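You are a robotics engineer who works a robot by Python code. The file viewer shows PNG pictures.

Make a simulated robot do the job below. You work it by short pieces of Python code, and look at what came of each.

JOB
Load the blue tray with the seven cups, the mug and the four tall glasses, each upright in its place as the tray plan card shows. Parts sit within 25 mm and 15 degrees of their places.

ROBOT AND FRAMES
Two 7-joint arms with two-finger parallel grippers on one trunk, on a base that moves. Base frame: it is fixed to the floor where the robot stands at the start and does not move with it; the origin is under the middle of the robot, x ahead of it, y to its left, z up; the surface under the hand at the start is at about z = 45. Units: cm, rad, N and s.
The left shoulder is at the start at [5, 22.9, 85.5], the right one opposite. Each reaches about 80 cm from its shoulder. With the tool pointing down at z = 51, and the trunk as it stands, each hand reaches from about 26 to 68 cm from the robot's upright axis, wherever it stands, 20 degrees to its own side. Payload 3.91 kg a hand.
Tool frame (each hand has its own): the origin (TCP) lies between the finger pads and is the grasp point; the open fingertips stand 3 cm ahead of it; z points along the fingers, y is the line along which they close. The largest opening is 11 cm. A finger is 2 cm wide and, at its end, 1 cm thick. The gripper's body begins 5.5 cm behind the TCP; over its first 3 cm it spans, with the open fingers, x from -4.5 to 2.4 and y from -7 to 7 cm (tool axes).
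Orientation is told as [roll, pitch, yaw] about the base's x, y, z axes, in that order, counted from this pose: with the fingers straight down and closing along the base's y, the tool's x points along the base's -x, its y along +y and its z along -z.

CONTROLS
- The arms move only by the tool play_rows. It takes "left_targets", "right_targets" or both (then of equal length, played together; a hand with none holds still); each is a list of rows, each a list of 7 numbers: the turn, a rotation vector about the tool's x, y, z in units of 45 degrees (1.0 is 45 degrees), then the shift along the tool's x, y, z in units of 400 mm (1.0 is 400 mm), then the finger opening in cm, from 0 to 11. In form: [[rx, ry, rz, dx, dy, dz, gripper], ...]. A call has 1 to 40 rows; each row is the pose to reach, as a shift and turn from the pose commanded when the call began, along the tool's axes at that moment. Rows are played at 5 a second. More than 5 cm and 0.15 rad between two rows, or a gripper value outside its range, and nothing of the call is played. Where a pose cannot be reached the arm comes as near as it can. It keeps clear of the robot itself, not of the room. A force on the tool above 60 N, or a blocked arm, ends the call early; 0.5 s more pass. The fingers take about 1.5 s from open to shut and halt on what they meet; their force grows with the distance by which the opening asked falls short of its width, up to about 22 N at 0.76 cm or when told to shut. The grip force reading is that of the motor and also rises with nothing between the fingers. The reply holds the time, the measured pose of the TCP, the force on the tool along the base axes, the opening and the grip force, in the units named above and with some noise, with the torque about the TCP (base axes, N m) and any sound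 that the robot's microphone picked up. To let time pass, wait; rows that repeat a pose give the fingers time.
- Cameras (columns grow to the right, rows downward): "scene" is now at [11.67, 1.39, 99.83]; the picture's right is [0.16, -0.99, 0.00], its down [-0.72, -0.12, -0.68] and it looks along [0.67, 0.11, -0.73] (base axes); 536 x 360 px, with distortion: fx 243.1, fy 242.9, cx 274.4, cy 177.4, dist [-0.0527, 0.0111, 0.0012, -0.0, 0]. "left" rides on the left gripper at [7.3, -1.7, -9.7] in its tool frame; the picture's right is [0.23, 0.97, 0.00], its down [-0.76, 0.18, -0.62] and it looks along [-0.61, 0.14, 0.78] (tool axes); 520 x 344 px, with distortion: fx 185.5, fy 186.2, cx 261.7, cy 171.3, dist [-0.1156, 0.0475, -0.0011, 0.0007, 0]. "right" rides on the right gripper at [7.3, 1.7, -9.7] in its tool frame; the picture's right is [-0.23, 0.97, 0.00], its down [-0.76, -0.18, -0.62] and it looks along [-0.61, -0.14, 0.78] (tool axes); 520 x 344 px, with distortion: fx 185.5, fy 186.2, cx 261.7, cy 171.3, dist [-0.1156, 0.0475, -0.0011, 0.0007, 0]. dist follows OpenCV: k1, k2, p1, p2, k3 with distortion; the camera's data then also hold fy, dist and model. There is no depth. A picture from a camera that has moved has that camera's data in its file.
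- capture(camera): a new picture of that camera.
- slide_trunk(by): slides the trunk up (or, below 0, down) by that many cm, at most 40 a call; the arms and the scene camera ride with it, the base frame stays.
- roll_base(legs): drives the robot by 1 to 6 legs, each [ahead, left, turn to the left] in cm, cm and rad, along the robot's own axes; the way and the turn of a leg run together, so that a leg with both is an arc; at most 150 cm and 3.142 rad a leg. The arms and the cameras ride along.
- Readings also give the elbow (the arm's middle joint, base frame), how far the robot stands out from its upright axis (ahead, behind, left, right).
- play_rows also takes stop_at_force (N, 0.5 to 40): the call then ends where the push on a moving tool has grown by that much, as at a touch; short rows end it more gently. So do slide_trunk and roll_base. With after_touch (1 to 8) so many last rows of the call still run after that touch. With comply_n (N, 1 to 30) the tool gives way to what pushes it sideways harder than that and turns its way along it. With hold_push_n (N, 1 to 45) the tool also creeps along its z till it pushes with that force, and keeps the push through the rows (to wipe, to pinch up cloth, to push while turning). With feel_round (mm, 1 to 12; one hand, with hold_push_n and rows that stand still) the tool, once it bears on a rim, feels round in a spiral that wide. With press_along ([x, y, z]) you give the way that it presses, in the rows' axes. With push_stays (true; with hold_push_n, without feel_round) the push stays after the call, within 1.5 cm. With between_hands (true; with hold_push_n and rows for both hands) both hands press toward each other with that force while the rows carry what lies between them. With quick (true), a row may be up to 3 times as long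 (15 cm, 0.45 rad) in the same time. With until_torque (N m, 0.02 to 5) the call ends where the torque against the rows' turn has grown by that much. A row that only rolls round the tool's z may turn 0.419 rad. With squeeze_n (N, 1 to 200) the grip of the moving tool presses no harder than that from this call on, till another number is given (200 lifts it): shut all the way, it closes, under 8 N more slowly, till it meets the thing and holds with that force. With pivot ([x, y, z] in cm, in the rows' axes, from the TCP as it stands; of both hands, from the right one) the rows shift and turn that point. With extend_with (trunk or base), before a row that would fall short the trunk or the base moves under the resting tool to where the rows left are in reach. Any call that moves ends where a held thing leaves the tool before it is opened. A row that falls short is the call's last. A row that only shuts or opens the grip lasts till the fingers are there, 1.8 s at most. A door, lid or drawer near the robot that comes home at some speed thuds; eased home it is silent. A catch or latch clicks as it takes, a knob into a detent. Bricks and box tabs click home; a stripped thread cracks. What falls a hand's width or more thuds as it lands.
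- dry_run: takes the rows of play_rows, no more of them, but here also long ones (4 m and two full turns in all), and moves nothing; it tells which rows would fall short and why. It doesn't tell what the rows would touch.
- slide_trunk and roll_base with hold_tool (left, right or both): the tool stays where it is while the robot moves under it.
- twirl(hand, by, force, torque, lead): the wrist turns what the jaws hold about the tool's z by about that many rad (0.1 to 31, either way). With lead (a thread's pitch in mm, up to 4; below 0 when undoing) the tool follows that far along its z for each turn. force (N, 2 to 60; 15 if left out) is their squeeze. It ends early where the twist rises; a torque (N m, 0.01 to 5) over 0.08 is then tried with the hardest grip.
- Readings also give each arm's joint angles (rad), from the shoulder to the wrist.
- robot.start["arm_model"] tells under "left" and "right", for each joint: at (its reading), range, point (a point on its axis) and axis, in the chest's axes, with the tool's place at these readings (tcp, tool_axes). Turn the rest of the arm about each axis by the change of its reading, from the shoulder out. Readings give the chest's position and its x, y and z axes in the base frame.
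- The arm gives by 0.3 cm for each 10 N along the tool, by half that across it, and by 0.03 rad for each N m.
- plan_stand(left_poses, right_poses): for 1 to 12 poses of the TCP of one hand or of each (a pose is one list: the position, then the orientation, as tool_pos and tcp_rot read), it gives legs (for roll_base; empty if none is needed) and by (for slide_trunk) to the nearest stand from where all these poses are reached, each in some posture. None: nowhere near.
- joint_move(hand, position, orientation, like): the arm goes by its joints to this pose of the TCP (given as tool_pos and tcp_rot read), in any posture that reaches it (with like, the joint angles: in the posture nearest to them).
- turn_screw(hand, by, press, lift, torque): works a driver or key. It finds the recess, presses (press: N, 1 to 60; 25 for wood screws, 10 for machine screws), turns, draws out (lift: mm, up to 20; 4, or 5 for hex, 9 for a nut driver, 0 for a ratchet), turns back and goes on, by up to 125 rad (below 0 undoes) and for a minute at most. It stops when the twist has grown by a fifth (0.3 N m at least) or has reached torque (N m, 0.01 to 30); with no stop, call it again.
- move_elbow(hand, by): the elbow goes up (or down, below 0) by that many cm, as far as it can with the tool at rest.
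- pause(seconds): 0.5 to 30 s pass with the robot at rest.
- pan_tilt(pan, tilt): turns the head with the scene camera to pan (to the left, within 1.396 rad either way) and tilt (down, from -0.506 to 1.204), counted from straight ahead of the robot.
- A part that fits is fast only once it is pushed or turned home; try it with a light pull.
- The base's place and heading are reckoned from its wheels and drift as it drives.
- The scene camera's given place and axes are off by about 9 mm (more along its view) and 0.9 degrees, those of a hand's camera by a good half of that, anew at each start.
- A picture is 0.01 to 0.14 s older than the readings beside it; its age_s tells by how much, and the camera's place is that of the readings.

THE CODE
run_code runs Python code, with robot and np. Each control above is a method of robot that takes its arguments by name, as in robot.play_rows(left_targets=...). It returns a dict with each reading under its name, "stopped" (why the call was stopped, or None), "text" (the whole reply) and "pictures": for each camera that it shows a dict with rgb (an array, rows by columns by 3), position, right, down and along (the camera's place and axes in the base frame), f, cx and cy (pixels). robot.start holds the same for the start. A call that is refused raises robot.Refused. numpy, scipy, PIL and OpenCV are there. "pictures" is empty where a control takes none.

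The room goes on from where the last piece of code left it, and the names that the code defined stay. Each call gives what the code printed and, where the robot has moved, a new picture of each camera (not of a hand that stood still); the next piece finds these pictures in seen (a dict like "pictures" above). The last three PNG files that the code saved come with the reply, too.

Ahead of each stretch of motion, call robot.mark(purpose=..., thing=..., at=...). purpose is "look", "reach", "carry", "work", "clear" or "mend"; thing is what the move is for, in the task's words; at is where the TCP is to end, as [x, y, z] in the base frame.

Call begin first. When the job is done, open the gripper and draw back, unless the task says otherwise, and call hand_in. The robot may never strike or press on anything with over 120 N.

Request:
begin()

```text
The code runs in /workdir/runs/start0.
t: 0.0
left_tool_pos: [41.18, 19.63, 79.48]
left_tcp_rot: [-0.001, 0.0, 0.001]
left_ft_force: [0.0, 0.5, -0.1]
left_wrist_torque: [0.02, 0.01, 0.01]
left_opening: 11.01
left_gripper_force: 0.0
left_joint angles: [1.529, 0.78, -1.086, 1.909, 1.702, -2.011, 1.152]
left_elbow: [28.36, 43.52, 85.66]
right_tool_pos: [44.46, -18.03, 74.55]
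right_tcp_rot: [0.0, -0.001, -0.001]
right_ft_force: [-0.6, -0.5, 0.8]
right_wrist_torque: [0.02, 0.01, -0.04]
right_opening: 11.01
right_gripper_force: 0.0
right_joint angles: [1.347, 0.679, -1.018, 1.82, 1.492, -2.011, 1.075]
right_elbow: [29.76, -40.87, 80.96]
trunk travel left (down, up): [-7.5, 42.8]
robot x, y, heading: [0.13, -0.0, 0.001]
stands out: [49.1, 29.5, 50.5, 48.2]
chest position: [-0.06, 0.12, 85.44]
chest axes: [[1.0, 0.0, 0.0], [0.0, 1.0, 0.0], [0.0, 0.0, 1.0]]
head pan, tilt: [0.159, 0.819]
at 0 s; pictures: scene, right, left
```

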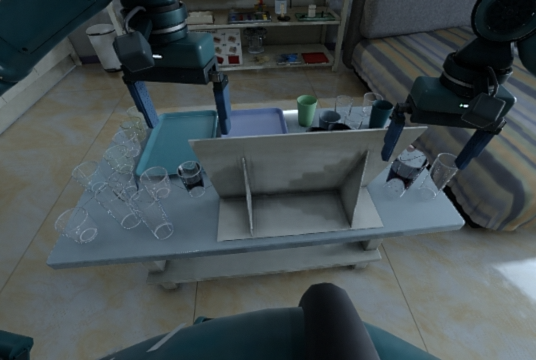

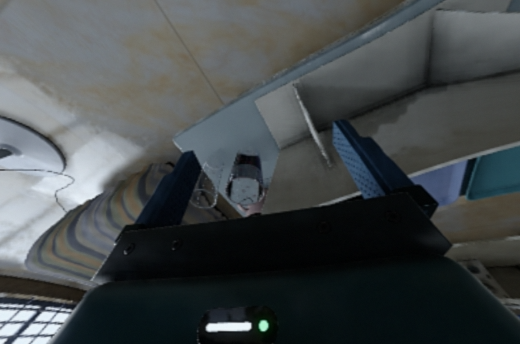

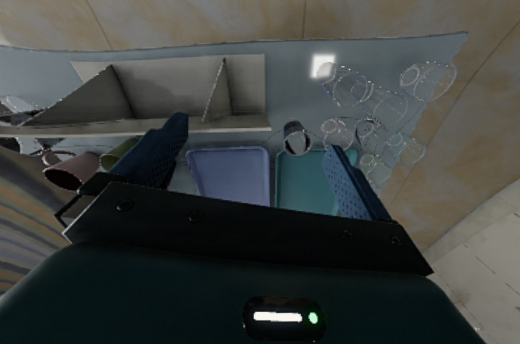

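```python
import numpy as np, cv2
from PIL import Image
print(robot.start.keys())
for k,v in robot.start.items():
    if k not in ('pictures','text'): print(k, v)
P=robot.start['pictures']
for k,v in P.items():
    print(k,{a:(b if a!='rgb' else b.shape) for a,b in v.items()})
def up(img,s=3,name='a.png',box=None,gamma=1.0):
    a=img
    if box is not None:
        a=a[box[1]:box[3],box[0]:box[2]]
    a=cv2.resize(a,None,fx=s,fy=s,interpolation=cv2.INTER_CUBIC)
    if gamma!=1.0:
        a=(255*(a/255.0)**gamma).astype(np.uint8)
    Image.fromarray(a).save(name)
up(P['scene']['rgb'],3,'s.png',gamma=0.7)
up(P['left']['rgb'],3,'l.png',gamma=0.7)
up(P['right']['rgb'],3,'r.png',gamma=0.7)
```

```text
dict_keys(['stopped', 'text', 't', 'left_tool_pos', 'left_tcp_rot', 'left_ft_force', 'left_wrist_torque', 'left_opening', 'left_gripper_force', 'left_joint angles', 'left_elbow', 'right_tool_pos', 'right_tcp_rot', 'right_ft_force', 'right_wrist_torque', 'right_opening', 'right_gripper_force', 'right_joint angles', 'right_elbow', 'trunk travel left (down, up)', 'robot x, y, heading', 'stands out', 'chest position', 'chest axes', 'head pan, tilt', 'pictures', 'arm_model'])
stopped None
t 0.0
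left_tool_pos [41.18, 19.63, 79.48]
left_tcp_rot [-0.001, 0.0, 0.001]
left_ft_force [0.0, 0.5, -0.1]
left_wrist_torque [0.02, 0.01, 0.01]
left_opening 11.01
left_gripper_force 0.0
left_joint angles [1.529, 0.78, -1.086, 1.909, 1.702, -2.011, 1.152]
left_elbow [28.36, 43.52, 85.66]
right_tool_pos [44.46, -18.03, 74.55]
right_tcp_rot [0.0, -0.001, -0.001]
right_ft_force [-0.6, -0.5, 0.8]
right_wrist_torque [0.02, 0.01, -0.04]
right_opening 11.01
right_gripper_force 0.0
right_joint angles [1.347, 0.679, -1.018, 1.82, 1.492, -2.011, 1.075]
right_elbow [29.76, -40.87, 80.96]
trunk travel left (down, up) [-7.5, 42.8]
robot x, y, heading [0.13, -0.0, 0.001]
stands out [49.1, 29.5, 50.5, 48.2]
chest position [-0.06, 0.12, 85.44]
chest axes [[1.0, 0.0, 0.0], [0.0, 1.0, 0.0], [0.0, 0.0, 1.0]]
head pan, tilt [0.159, 0.819]
arm_model {'left': {'at': [1.52943, 0.77929, -1.08542, 1.90974, 1.70239, -2.0101, 1.15262], 'range': [[-1.15192, 2.96706], [-0.40143, 2.56563], [-2.56563, 2.56563], [0.03491, 2.51327], [-2.86234, 2.86234], [-2.00713, 2.00713], [-3.00197, 3.00197]], 'point': [[5.0, 16.46, 0.0], [5.0, 22.9, 0.0], [11.61, 29.44, -0.27], [28.32, 43.43, -0.03], [33.61, 36.39, 4.29], [41.11, 19.52, 12.96], [41.11, 19.52, 7.46]], 'axis': [[0.0, -1.0, 0.0], [0.0413, 0.0, 0.9991], [-0.7108, -0.7028, 0.0294], [0.2911, -0.3319, -0.8973], [-0.3675, 0.8271, -0.4252], [-0.9138, -0.4061, 0.0], [0.0, -0.0001, 1.0]], 'slides': [False, False, False, False, False, False, False], 'tcp': [41.11, 19.52, -6.04], 'tool_axes': [[-1.0, 0.0, 0.0], [0.0, 1.0, 0.0001], [0.0, 0.0001, -1.0]]}, 'right': {'at': [1.34705, 0.67858, -1.01683, 1.81968, 1.49243, -2.0101, 1.07425], 'range': [[-1.15192, 2.96706], [-0.40143, 2.56563], [-2.56563, 2.56563], [0.03491, 2.51327], [-2.86234, 2.86234], [-2.00713, 2.00713], [-3.00197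, 3.00197]], 'point': [[5.0, -16.46, 0.0], [5.0, -22.9, 0.0], [12.06, -28.74, -1.61], [29.81, -41.03, -4.57], [35.72, -34.28, -0.63], [44.51, -18.03, 8.04], [44.51, -18.04, 2.54]], 'axis': [[0.0, -1.0, 0.0], [-0.2219, 0.0, -0.9751], [0.7591, -0.6277, -0.1728], [-0.1332, -0.4095, 0.9025], [0.4306, 0.7963, 0.4248], [0.8795, -0.4759, 0.0006], [0.0003, -0.0007, -1.0]], 'slides': [False, False, False, False, False, False, False], 'tcp': [44.51, -18.05, -10.96], 'tool_axes': [[-1.0, -0.0005, -0.0003], [-0.0005, 1.0, -0.0007], [0.0003, -0.0007, -1.0]]}}
scene {'position': array([11.67,  1.39, 99.83]), 'right': array([ 0.1575, -0.9875,  0.    ]), 'down': array([-0.721 , -0.115 , -0.6833]), 'along': array([ 0.6748,  0.1076, -0.7301]), 'f': 243.1, 'cx': 274.4, 'cy': 177.4, 'fy': 242.9, 'dist': array([-0.0527,  0.0111,  0.0012, -0.    ,  0.    ]), 'model': 'radial', 'age_s': 0.031, 'rgb': (360, 536, 3)}
right {'position': array([ 37.19, -16.37,  84.24]), 'right': array([2.263e-01, 9.741e-01, 3.000e-04]), 'down': array([ 0.7612, -0.1769,  0.6238]), 'along': array([ 0.6077, -0.1409, -0.7816]), 'f': 185.5, 'cx': 261.7, 'cy': 171.3, 'fy': 186.2, 'dist': array([-0.1156,  0.0475, -0.0011,  0.0007,  0.    ]), 'model': 'radial', 'age_s': 0.029, 'rgb': (344, 520, 3)}
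left {'position': array([33.95, 17.68, 89.09]), 'right': array([-2.277e-01,  9.738e-01, -4.000e-04]), 'down': array([0.7615, 0.1783, 0.6232]), 'along': array([ 0.6069,  0.1416, -0.782 ]), 'f': 185.5, 'cx': 261.7, 'cy': 171.3, 'fy': 186.2, 'dist': array([-0.1156,  0.0475, -0.0011,  0.0007,  0.    ]), 'model': 'radial', 'age_s': 0.037, 'rgb': (344, 520, 3)}
at 0 s; pictures: s.png, l.png, r.png
```

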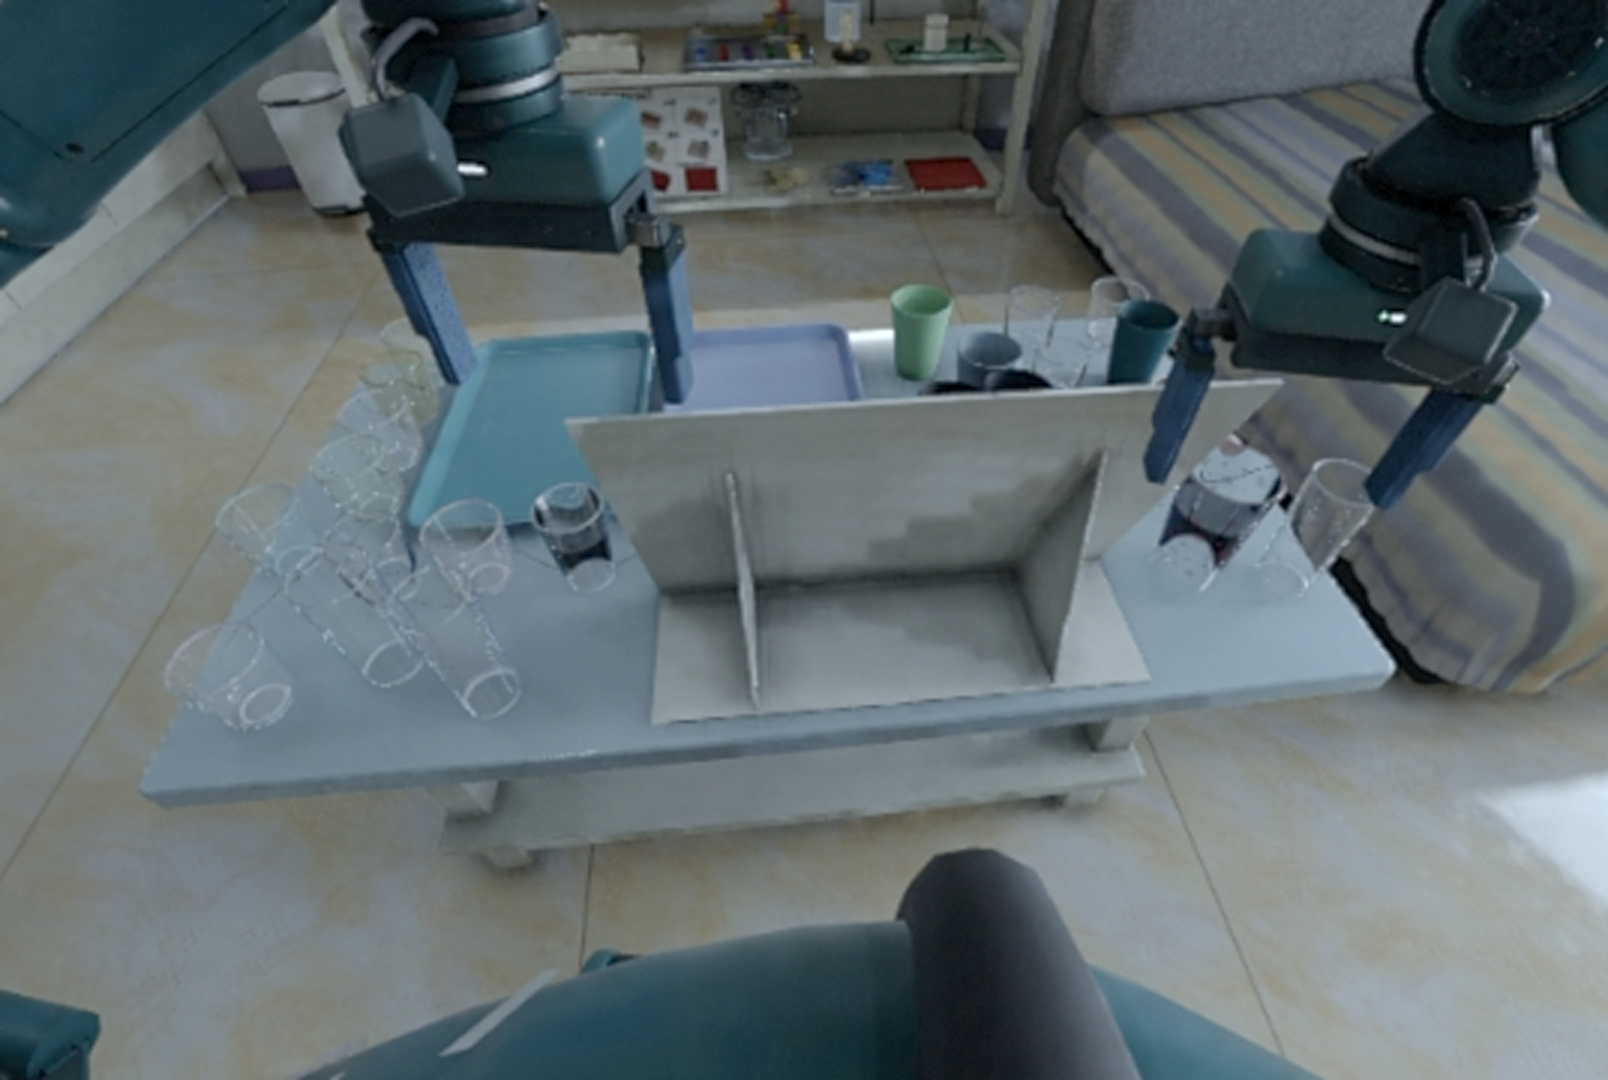

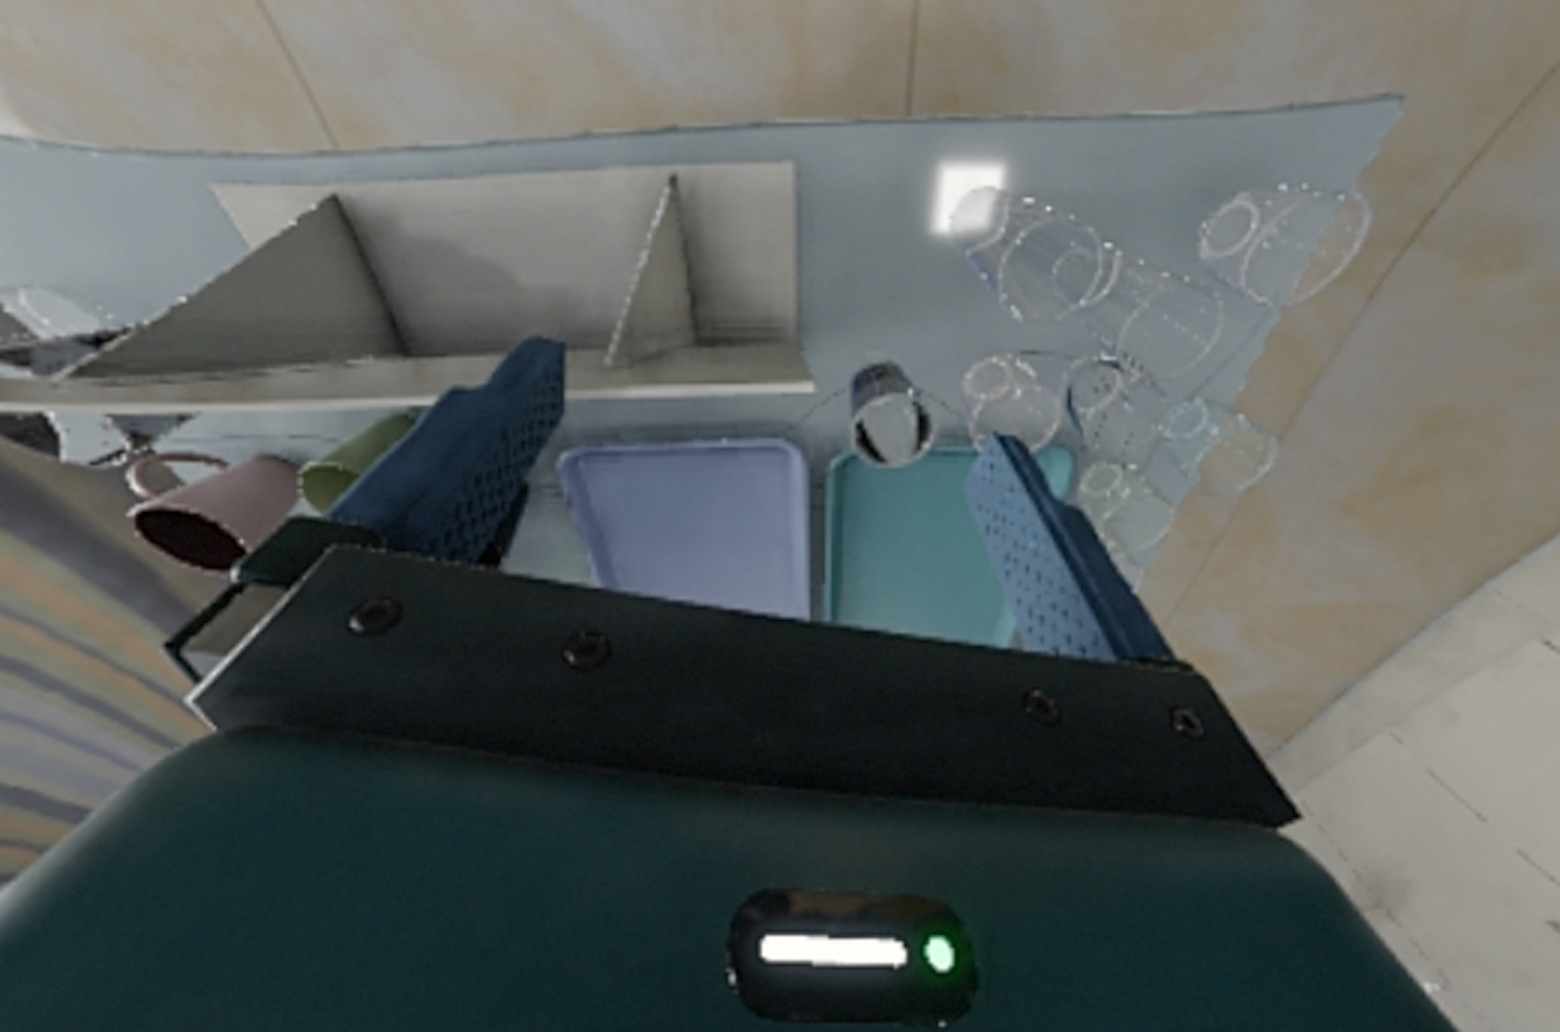

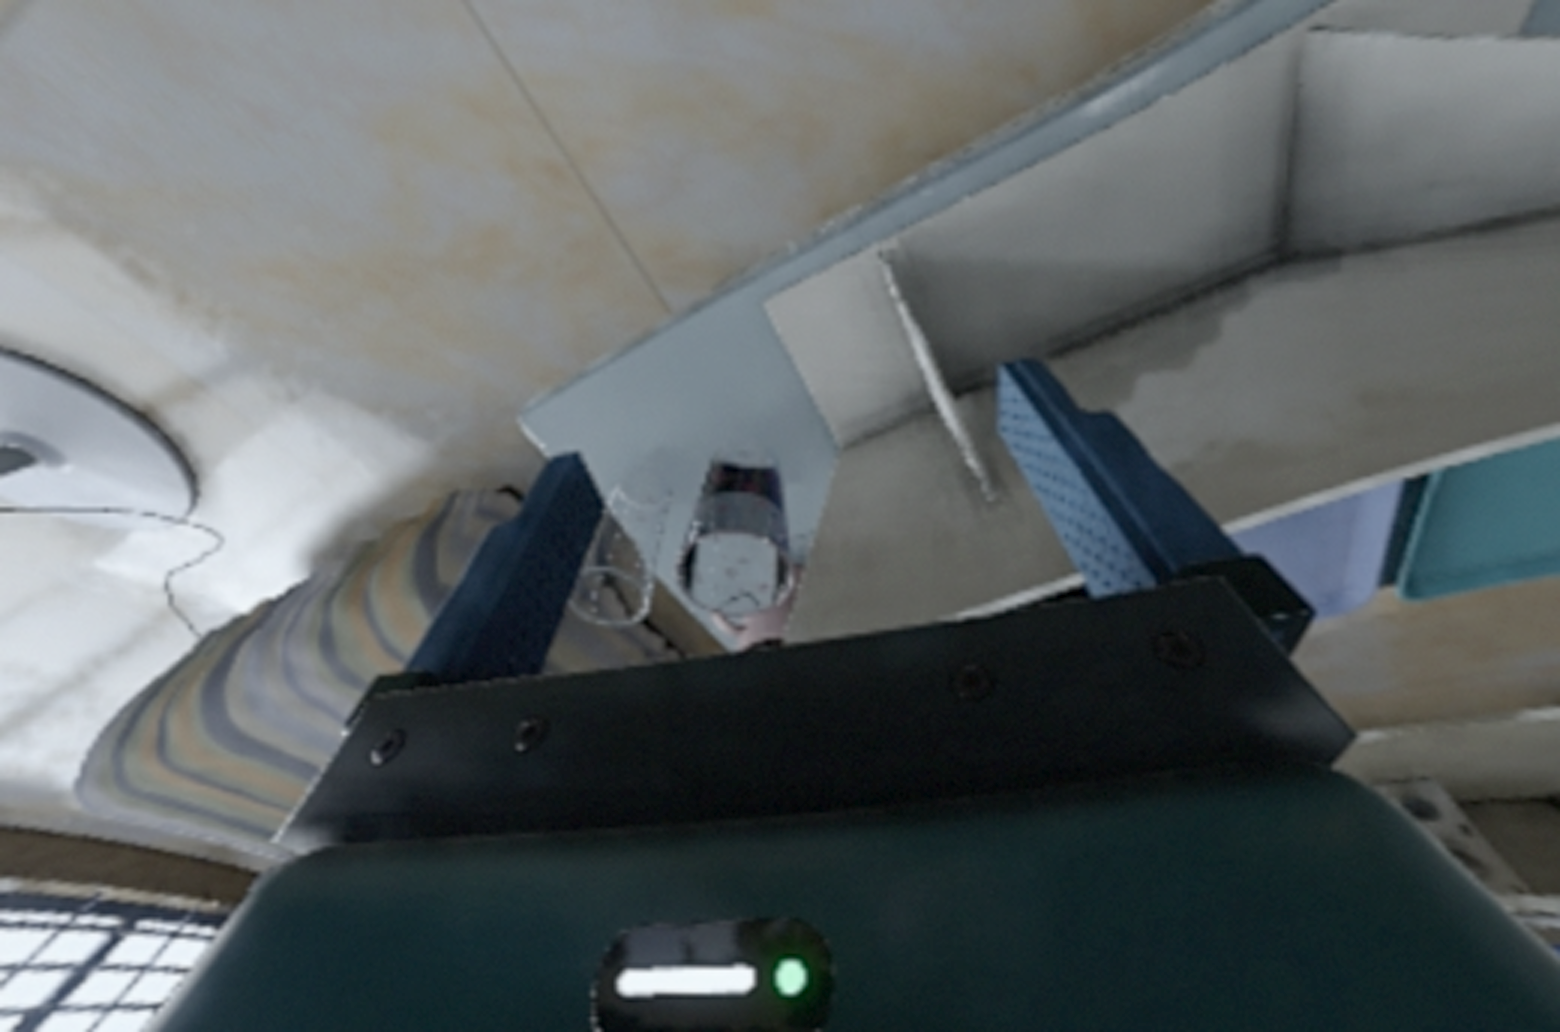

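```python
from scipy.spatial.transform import Rotation as Rot
def Kof(c): return np.array([[c['f'],0,c['cx']],[0,c.get('fy',c['f']),c['cy']],[0,0,1.]])
def Rof(c):
    M=np.array([c['right'],c['down'],c['along']],float)
    U,_,Vt=np.linalg.svd(M); return U@Vt
def rays(c,px):
    px=np.array(px,float).reshape(-1,1,2)
    n=cv2.undistortPointsIter(px,Kof(c),np.array(c['dist'],float),None,None,(cv2.TERM_CRITERIA_COUNT|cv2.TERM_CRITERIA_EPS,100,1e-9)).reshape(-1,2)
    d=np.c_[n,np.ones(len(n))]@Rof(c)
    return d/np.linalg.norm(d,axis=1,keepdims=True)
def onz(c,px,z):
    d=rays(c,px); p=np.array(c['position'],float)
    return p+d*((z-p[2])/d[:,2])[:,None]
def proj(c,X):
    X=np.array(X,float).reshape(-1,3)
    q=(X-np.array(c['position']))@Rof(c).T
    x=q[:,0]/q[:,2]; y=q[:,1]/q[:,2]
    k1,k2,p1,p2,k3=c['dist']; r2=x*x+y*y
    s=1+k1*r2+k2*r2**2+k3*r2**3
    xd=x*s+2*p1*x*y+p2*(r2+2*x*x); yd=y*s+p1*(r2+2*y*y)+2*p2*x*y
    out=np.c_[c['f']*xd+c['cx'],c.get('fy',c['f'])*yd+c['cy']]
    out[q[:,2]<=0]=np.nan
    return out
def tri(obs):
    A=np.zeros((3,3));b=np.zeros(3)
    for c,px in obs:
        d=rays(c,[px])[0]; M=np.eye(3)-np.outer(d,d); A+=M; b+=M@np.array(c['position'])
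    X=np.linalg.solve(A,b)
    return X,[np.round(proj(c,X)[0]-px,1) for c,px in obs]
np.set_printoptions(precision=2,suppress=True,linewidth=150)
S0=P['scene'];L0=P['left'];R0=P['right']
f3=lambda *p:(np.array(p,float).reshape(-1,2)+0.5)/3-0.5
print('table corners',onz(S0,f3(140,790, 1395,668, 400,335,1160,318),45))
print('trays',onz(S0,f3(410,527, 480,342,652,332,850,325),46.5))
print('floor',onz(S0,f3(1420,688, 1310,570,1060,215,1005,215,660,215,340,215,235,200,0,400,1608,690),0))
print('card top',tri([(S0,f3(567,422)[0]),(L0,f3(813,390)[0])]))
print('table corner',tri([(S0,f3(140,790)[0]),(L0,f3(1403,97)[0])]))
print('table corner',tri([(S0,f3(1395,668)[0]),(R0,f3(520,412)[0])]))
print(onz(S0,f3(1283,382),68))
```

```text
table corners [[ 25.96  59.19  45.  ]
 [ 54.07 -43.98  45.  ]
 [ 91.09  75.18  45.  ]
 [112.51 -32.03  45.  ]]
trays [[ 55.16  51.4   46.5 ]
 [ 88.75  60.95  46.5 ]
 [ 94.45  38.39  46.5 ]
 [100.33  11.93  46.5 ]]
floor [[  85.46  -83.96    0.  ]
 [ 108.92  -73.11    0.  ]
 [ 256.65  -37.42   -0.  ]
 [ 253.24  -19.57    0.  ]
 [ 235.45   91.05   -0.  ]
 [ 223.09  199.55    0.  ]
 [ 231.    247.35    0.  ]
 [ 116.59  220.43   -0.  ]
 [  89.71 -115.57    0.  ]]
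card top (array([40.18, 19.92, 75.47]), [array([ 0.4, -0.2]), array([ 0.7, -0.4])])
table corner (array([25.44, 55.89, 47.19]), [array([3.8, 0.5]), array([ 6.6, -1.2])])
table corner (array([ 50.69, -39.68,  49.42]), [array([-2.6, -0.5]), array([-2.7,  0.1])])
[[ 62.27 -26.01  68.  ]]
at 0 s; pictures: none, as the robot has not moved
```

```python
robot.mark(purpose="look",thing="the way round the table to the tray plan card",at=[41.2,19.6,79.5])
r=robot.pan_tilt(pan=1.25,tilt=0.62)
print(r['text'])
S1=robot.capture(camera='scene')['pictures']['scene']
up(S1['rgb'],3,'s.png',gamma=0.7)
```

```text
t: 1.7
left_tool_pos: [41.18, 19.63, 79.48]
left_tcp_rot: [-0.001, 0.0, 0.001]
left_ft_force: [0.0, 0.2, 0.9]
left_wrist_torque: [-0.02, -0.02, -0.01]
left_opening: 11.01
left_gripper_force: 0.1
left_joint angles: [1.529, 0.778, -1.086, 1.909, 1.702, -2.011, 1.152]
left_elbow: [28.36, 43.52, 85.66]
right_tool_pos: [44.46, -18.03, 74.55]
right_tcp_rot: [0.0, -0.001, -0.001]
right_ft_force: [1.0, -0.6, 0.2]
right_wrist_torque: [0.0, 0.0, 0.02]
right_opening: 11.01
right_gripper_force: 0.0
right_joint angles: [1.347, 0.679, -1.018, 1.82, 1.492, -2.011, 1.075]
right_elbow: [29.76, -40.87, 80.96]
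trunk travel left (down, up): [-7.5, 42.8]
robot x, y, heading: [0.13, -0.0, 0.001]
stands out: [49.1, 29.5, 50.5, 48.2]
chest position: [-0.06, 0.12, 85.44]
chest axes: [[1.0, 0.0, 0.0], [0.0, 1.0, 0.0], [0.0, 0.0, 1.0]]
head pan, tilt: [1.25, 0.621]
at 2 s; pictures: scene, s.png
```

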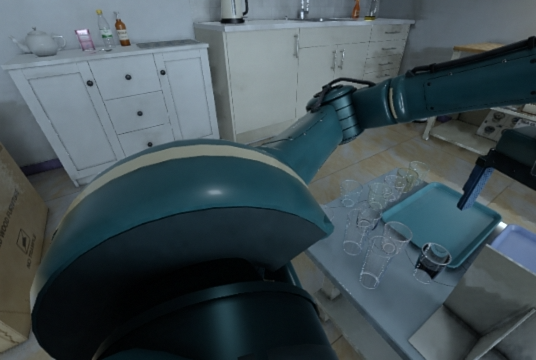

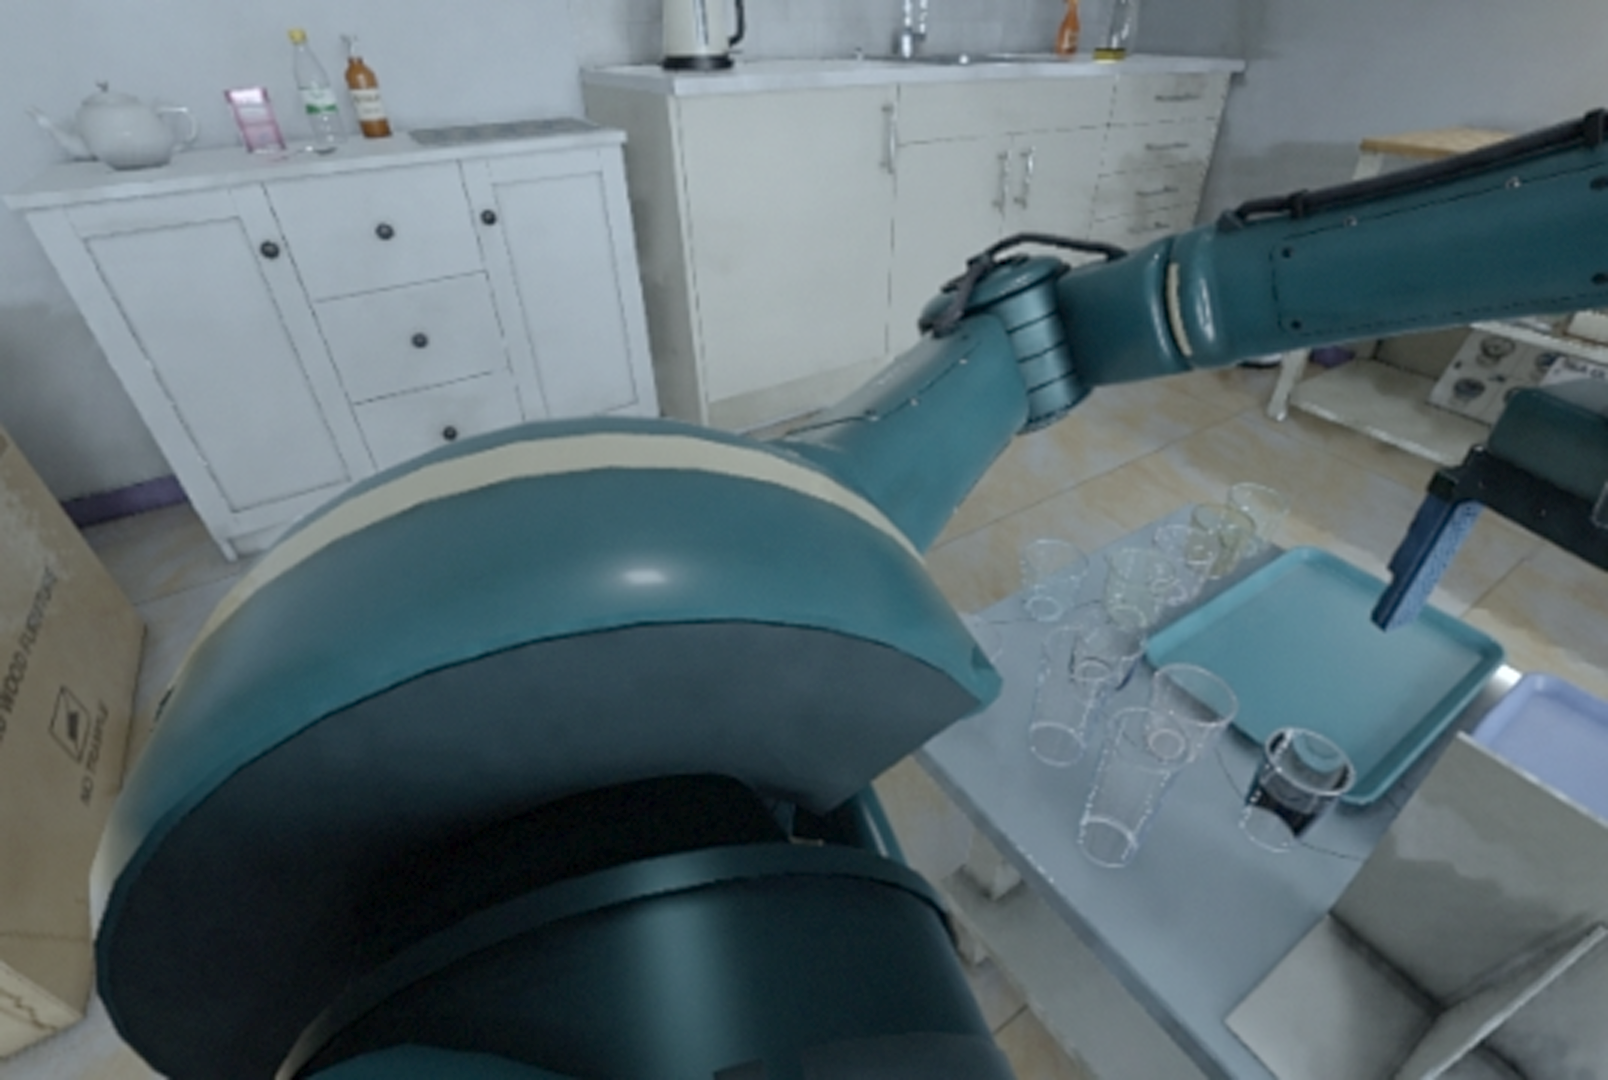

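```python
print(S1['position'],S1['along'])
print('box',onz(S1,f3(143,628, 85,1018, 0,1060),0))
print('sideboard',onz(S1,f3(232,560, 190,500, 75,528),0))
print('sink',onz(S1,f3(705,440, 830,420, 1270,370,1277,418,1500,510),0))
print('table',onz(S1,f3(915,750,1220,1075,960,620,1200,505,1510,680),45))
print('sideboard top',onz(S1,f3(5,202,625,132),80))
print('sink top',onz(S1,f3(672,88,1245,62),90))
# triangulate table corner
for a,b in [((410,527),(1143,655)),((652,332),(1505,655)),((480,342),(1305,548)),((657,595),(1330,915)),((653,722),(1226,1022))]:
    print(tri([(S0,f3(*a)[0]),(S1,f3(*b)[0])]))
print(tri([(S0,f3(653,722)[0]),(L0,f3(793,162)[0])]), tri([(S0,f3(1150,681)[0]),(L0,f3(210,185)[0]),(R0,f3(765,303)[0])]))
```

```text
[  6.03   9.31 101.68] [ 0.26  0.77 -0.58]
box [[-95.73 157.05   0.  ]
 [-72.49  73.01   0.  ]
 [-80.42  70.7    0.  ]]
sideboard [[ -84.67  178.      0.  ]
 [-104.61  212.15    0.  ]
 [-129.15  206.8     0.  ]]
sink [[ 32.52 199.66   0.  ]
 [ 71.34 200.23   0.  ]
 [235.29 189.7    0.  ]
 [206.54 158.63   0.  ]
 [222.26  98.58   0.  ]]
table [[28.04 48.28 45.  ]
 [36.49 17.2  45.  ]
 [40.39 63.31 45.  ]
 [84.32 74.14 45.  ]
 [92.64 35.48 45.  ]]
sideboard top [[-84.68 172.6   80.  ]
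 [ 22.57 213.    80.  ]]
sink top [[ 32.88 197.92  90.  ]
 [321.68 326.88  90.  ]]
(array([51.98, 47.74, 50.41]), [array([-0., -0.]), array([-0.,  0.])])
(array([89.12, 36.04, 49.65]), [array([0. , 0.6]), array([ 0.5, -0.6])])
(array([83.07, 56.61, 50.22]), [array([0.1, 0.5]), array([ 0.3, -0.4])])
(array([47.25, 21.41, 51.35]), [array([-0.1, -0.2]), array([-0.1,  0.2])])
(array([37.21, 19.04, 48.32]), [array([-0. , -0.1]), array([-0.1,  0.1])])
(array([37.45, 19.05, 47.96]), [array([ 0.5, -0.2]), array([ 0.6, -0.3])]) (array([ 48.14, -20.54,  46.58]), [array([-0.9,  0.3]), array([-0.5,  1.9]), array([-0.9, -1.4])])
at 2 s; pictures: none, as the robot has not moved
```

```python
def rot2(a): return np.array([[np.cos(a),-np.sin(a)],[np.sin(a),np.cos(a)]])
def leg(a,b):
    th=(b[2]-a[2]+np.pi)%(2*np.pi)-np.pi
    d=rot2(-a[2])@(np.array(b[:2],float)-np.array(a[:2],float))
    if abs(th)>1e-6:
        V=np.array([[np.sin(th),-(1-np.cos(th))],[1-np.cos(th),np.sin(th)]])/th
        d=np.linalg.solve(V,d)
    return [float(d[0]),float(d[1]),float(th)]
c4=onz(S0,f3(140,790, 1395,668, 400,335,1160,318),46.5); print(c4)
TA=0.268; TC=np.array([69.0,14.5])
def t2b(u,v,h): 
    p=TC+rot2(TA)@np.array([u,v]); return [p[0],p[1],h+TA]
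w0=[0.13,0,0.001]; w1=t2b(-80,30,0); w2=t2b(0,110,-np.pi/2)
legs=[leg(w0,w1),leg(w1,w2)]; print(w1,w2,legs)
robot.mark(purpose="look",thing="the tray plan card, from the far side of the table",at=[50,92,89])
r=robot.slide_trunk(by=10); print(r['stopped'],r['right_tool_pos'])
r=robot.pan_tilt(pan=0.0,tilt=0.75)
S2=robot.capture(camera='scene')['pictures']['scene']
r=robot.roll_base(legs=legs); print(r['text'])
S3=robot.capture(camera='scene')['pictures']['scene']
L3=robot.capture(camera='left')['pictures']['left']
R3=robot.capture(camera='right')['pictures']['right']
up(S2['rgb'],3,'s2.png',gamma=0.7)
up(S3['rgb'],3,'s.png',gamma=0.7)
```

```text
[[ 25.57  57.61  46.5 ]
 [ 52.91 -42.73  46.5 ]
 [ 88.92  73.16  46.5 ]
 [109.75 -31.12  46.5 ]]
[np.float64(-16.088295388951025), np.float64(22.24480392279977), 0.268] [np.float64(39.871630100972546), np.float64(120.57326744767236), -1.3027963267948965] [[-13.127866345113228, 24.290778265883766, 0.2669999999999999], [4.833826424609955e-15, 125.66370614359174, -1.5707963267948966]]
None [44.48, -18.08, 84.49]
t: 18.7
left_tool_pos: [67.67, 83.8, 89.45]
left_tcp_rot: [0.001, -0.001, -1.363]
left_ft_force: [0.2, -0.1, 0.5]
left_wrist_torque: [0.01, 0.01, -0.01]
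left_opening: 11.01
left_gripper_force: 0.0
left_joint angles: [1.531, 0.778, -1.086, 1.909, 1.703, -2.011, 1.152]
left_elbow: [88.17, 101.29, 95.35]
right_tool_pos: [31.47, 72.75, 84.64]
right_tcp_rot: [-0.001, 0.0, -1.362]
right_ft_force: [0.6, 0.2, 0.5]
right_wrist_torque: [0.01, 0.0, 0.01]
right_opening: 11.01
right_gripper_force: 0.0
right_joint angles: [1.346, 0.677, -1.014, 1.819, 1.492, -2.012, 1.073]
right_elbow: [6.03, 82.16, 90.95]
trunk travel left (down, up): [-17.5, 32.8]
robot x, y, heading: [39.89, 119.89, -1.358]
stands out: [49.1, 29.5, 50.5, 48.2]
chest position: [40.03, 120.06, 95.43]
chest axes: [[0.2065, -0.9784, 0.0], [0.9784, 0.2065, -0.0004], [0.0004, 0.0001, 1.0]]
head pan, tilt: [0.0, 0.752]
cut short: leg 2
at 19 s; pictures: scene, right, left, s2.png, s.png
```

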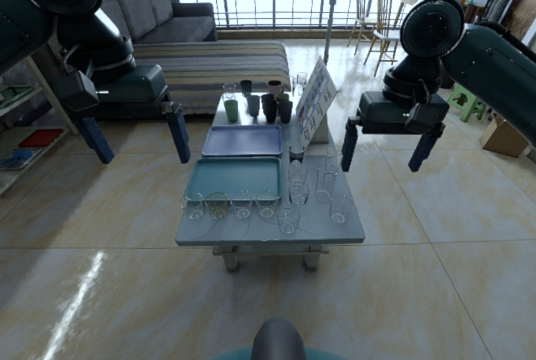

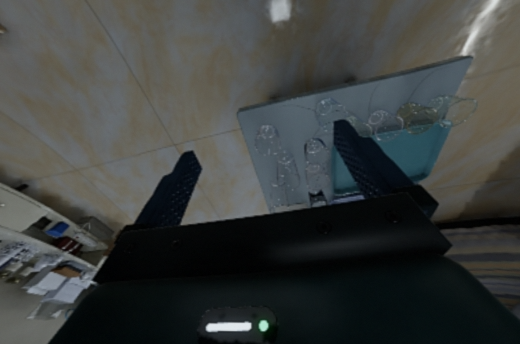

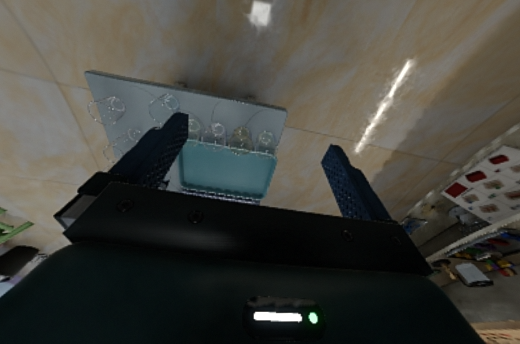

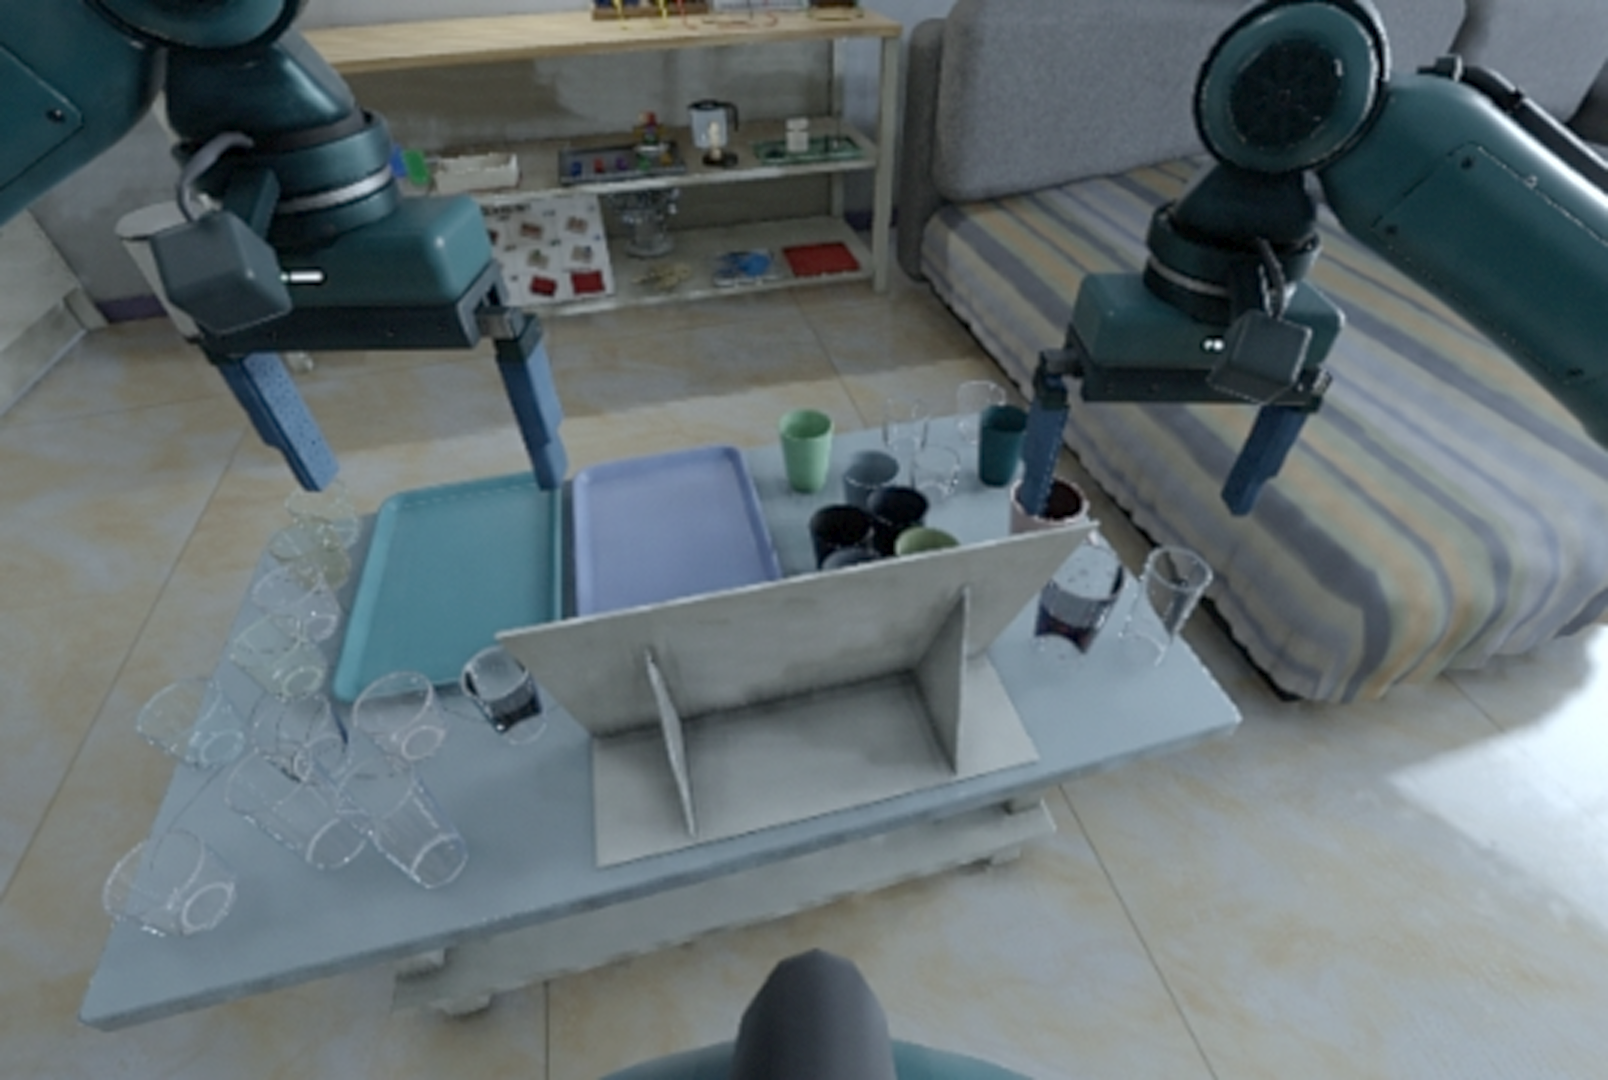

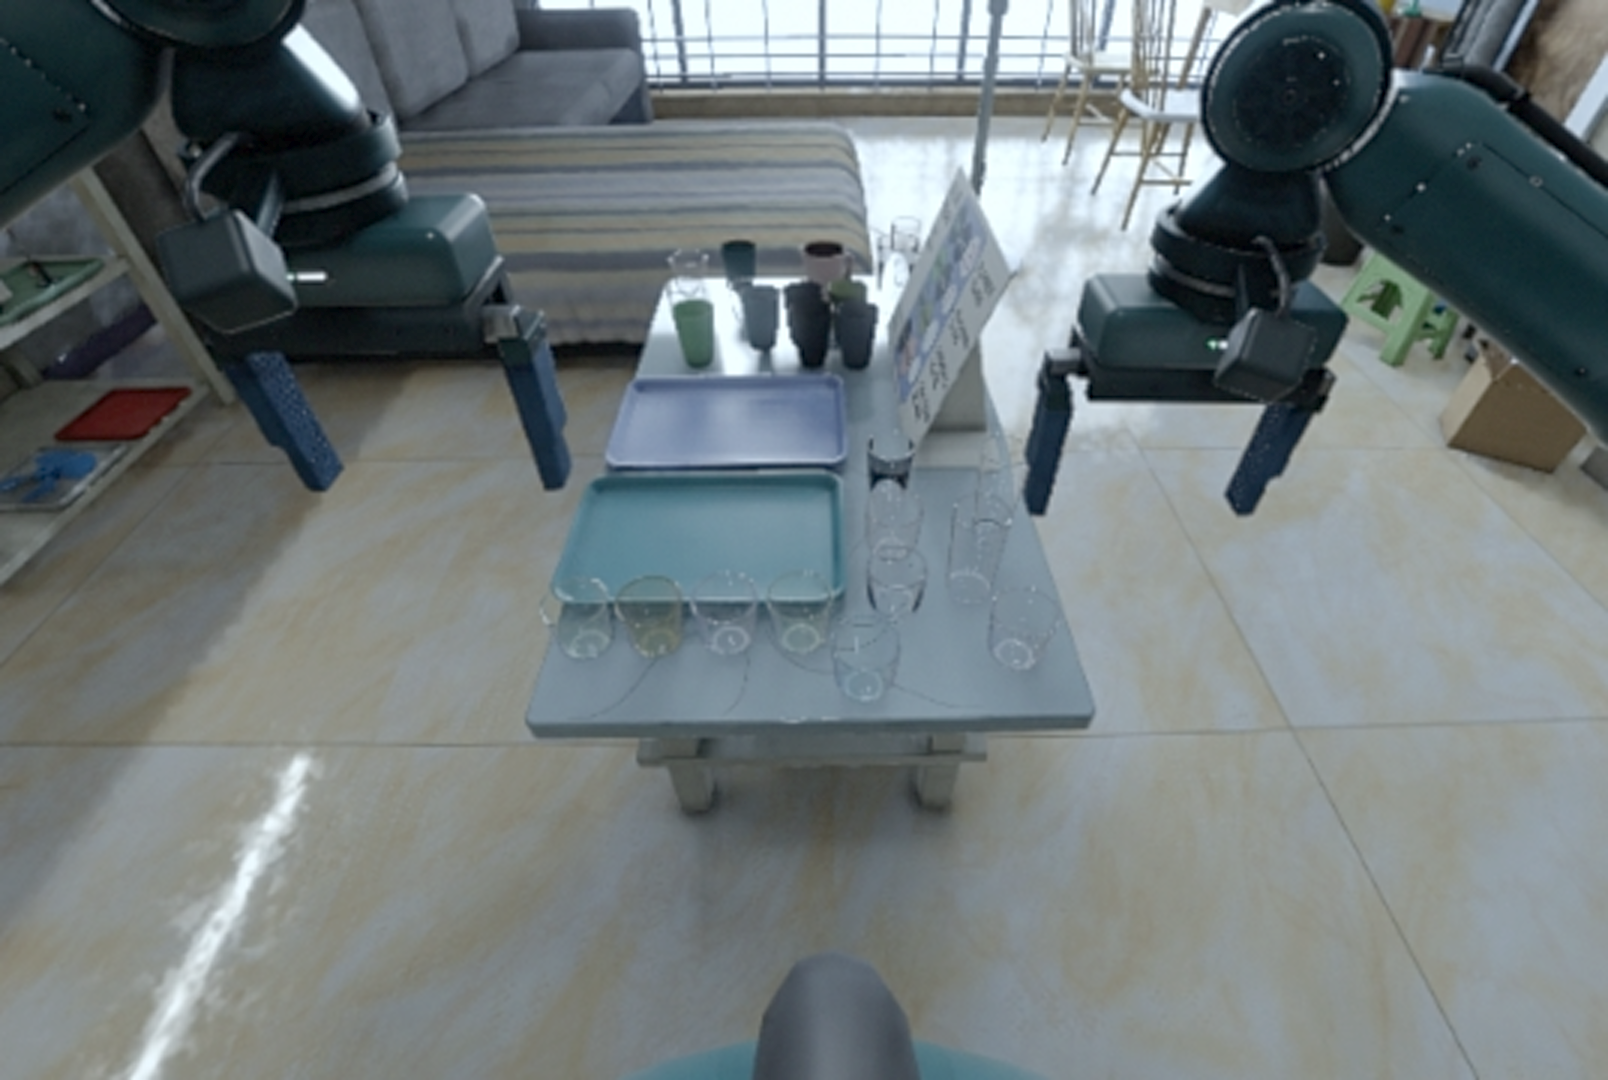

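```python
print(r['stopped'], {k:v for k,v in r.items() if k not in('text','pictures') and 'cut' in k})
for z in (45,46.5):
    c=onz(S3,f3(526,722,1094,714,667,281),z); print(z,c, np.linalg.norm(c[0]-c[1]),np.linalg.norm(c[0]-c[2]))
    c=onz(S2,f3(80,1020,1241,718),z); print(c,np.linalg.norm(c[0]-c[1]))
print(tri([(S0,f3(140,790)[0]),(S2,f3(80,1020)[0]),(S3,f3(1094,714)[0])]))
print(tri([(S0,f3(1395,668)[0]),(S2,f3(1241,718)[0])]))
print('trays',onz(S3,f3(603,468,848,467,846,374,632,377,548,603,846,600),47))
print('bed',onz(S3,f3(310,362,635,355),0),'shelf',onz(S3,f3(228,405,0,590),0))
```

```text
None {'cut short': 'leg 2'}
45 [[ 81.24  74.05  45.  ]
 [ 23.56  60.88  45.  ]
 [105.58 -30.17  45.  ]] 59.16458012541146 107.02601237017673
[[ 25.78  58.94  45.  ]
 [ 53.74 -43.75  45.  ]] 106.43101446289775
46.5 [[ 80.35  74.83  46.5 ]
 [ 23.99  61.96  46.5 ]
 [104.13 -27.    46.5 ]] 57.80738682080651 104.57091191819224
[[ 25.47  57.59  46.5 ]
 [ 52.78 -42.75  46.5 ]] 103.98956283888265
(array([25.15, 59.98, 44.39]), [array([-3.5,  3.7]), array([-4.3,  3.7]), array([-5.7, -2.2])])
(array([ 52.62, -42.5 ,  46.82]), [array([0.2, 0.1]), array([-0.2, -0.1])])
trays [[89.88 34.9  47.  ]
 [55.97 27.61 47.  ]
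 [60.9   2.85 47.  ]
 [95.63 10.96 47.  ]
 [85.41 59.95 47.  ]
 [51.62 52.29 47.  ]]
bed [[237.48 -50.63   0.  ]
 [139.23 -73.23   0.  ]] shelf [[244.18 -25.13   0.  ]
 [236.77  46.25   0.  ]]
at 19 s; pictures: none, as the robot has not moved
```

```python
TA=0.227; TC=np.array([64.4,16.1])
w0=r['robot x, y, heading']; w1=t2b(74,33,-np.pi); w2=t2b(69,-12,-np.pi)
legs=[leg(w0,w1),leg(w1,w2)]; print(w1,w2,legs)
robot.mark(purpose="look",thing="the tray plan card, from its front",at=[99,-10,89])
r=robot.roll_base(legs=legs); print(r['text'])
def cap(cam): return robot.capture(camera=cam)['pictures'][cam]
S4=cap('scene');L4=cap('left');R4=cap('right')
up(S4['rgb'],3,'s.png',gamma=0.7)
```

```text
[np.float64(129.07476834053148), np.float64(64.90752339648661), -2.9145926535897932] [np.float64(134.33053624276977), np.float64(19.936678354862114), -2.9145926535897932] [[-1.5140336566727874, 116.13713809279244, -1.5565926535897932], [4.999999999999977, 45.000000000000014, 0.0]]
t: 33.0
left_tool_pos: [95.52, -6.87, 89.45]
left_tcp_rot: [0.001, 0.0, -2.976]
left_ft_force: [0.2, -0.8, -0.3]
left_wrist_torque: [-0.01, -0.02, -0.01]
left_opening: 11.01
left_gripper_force: 0.0
left_joint angles: [1.531, 0.778, -1.086, 1.909, 1.703, -2.011, 1.152]
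left_elbow: [112.43, -28.22, 95.85]
right_tool_pos: [85.86, 29.71, 84.56]
right_tcp_rot: [-0.001, 0.0, -2.974]
right_ft_force: [0.4, -0.1, -0.5]
right_wrist_torque: [-0.02, 0.0, 0.0]
right_opening: 11.01
right_gripper_force: 0.1
right_joint angles: [1.346, 0.677, -1.014, 1.819, 1.492, -2.012, 1.073]
right_elbow: [96.56, 54.81, 90.98]
trunk travel left (down, up): [-17.5, 32.8]
robot x, y, heading: [132.77, 18.92, -2.977]
stands out: [49.1, 29.5, 50.4, 48.2]
chest position: [132.88, 19.23, 95.56]
chest axes: [[-0.9862, -0.1653, 0.0001], [0.1653, -0.9862, 0.0003], [0.0001, 0.0003, 1.0]]
head pan, tilt: [0.0, 0.752]
cut short: leg 1
at 33 s; pictures: scene, right, left, s.png
```

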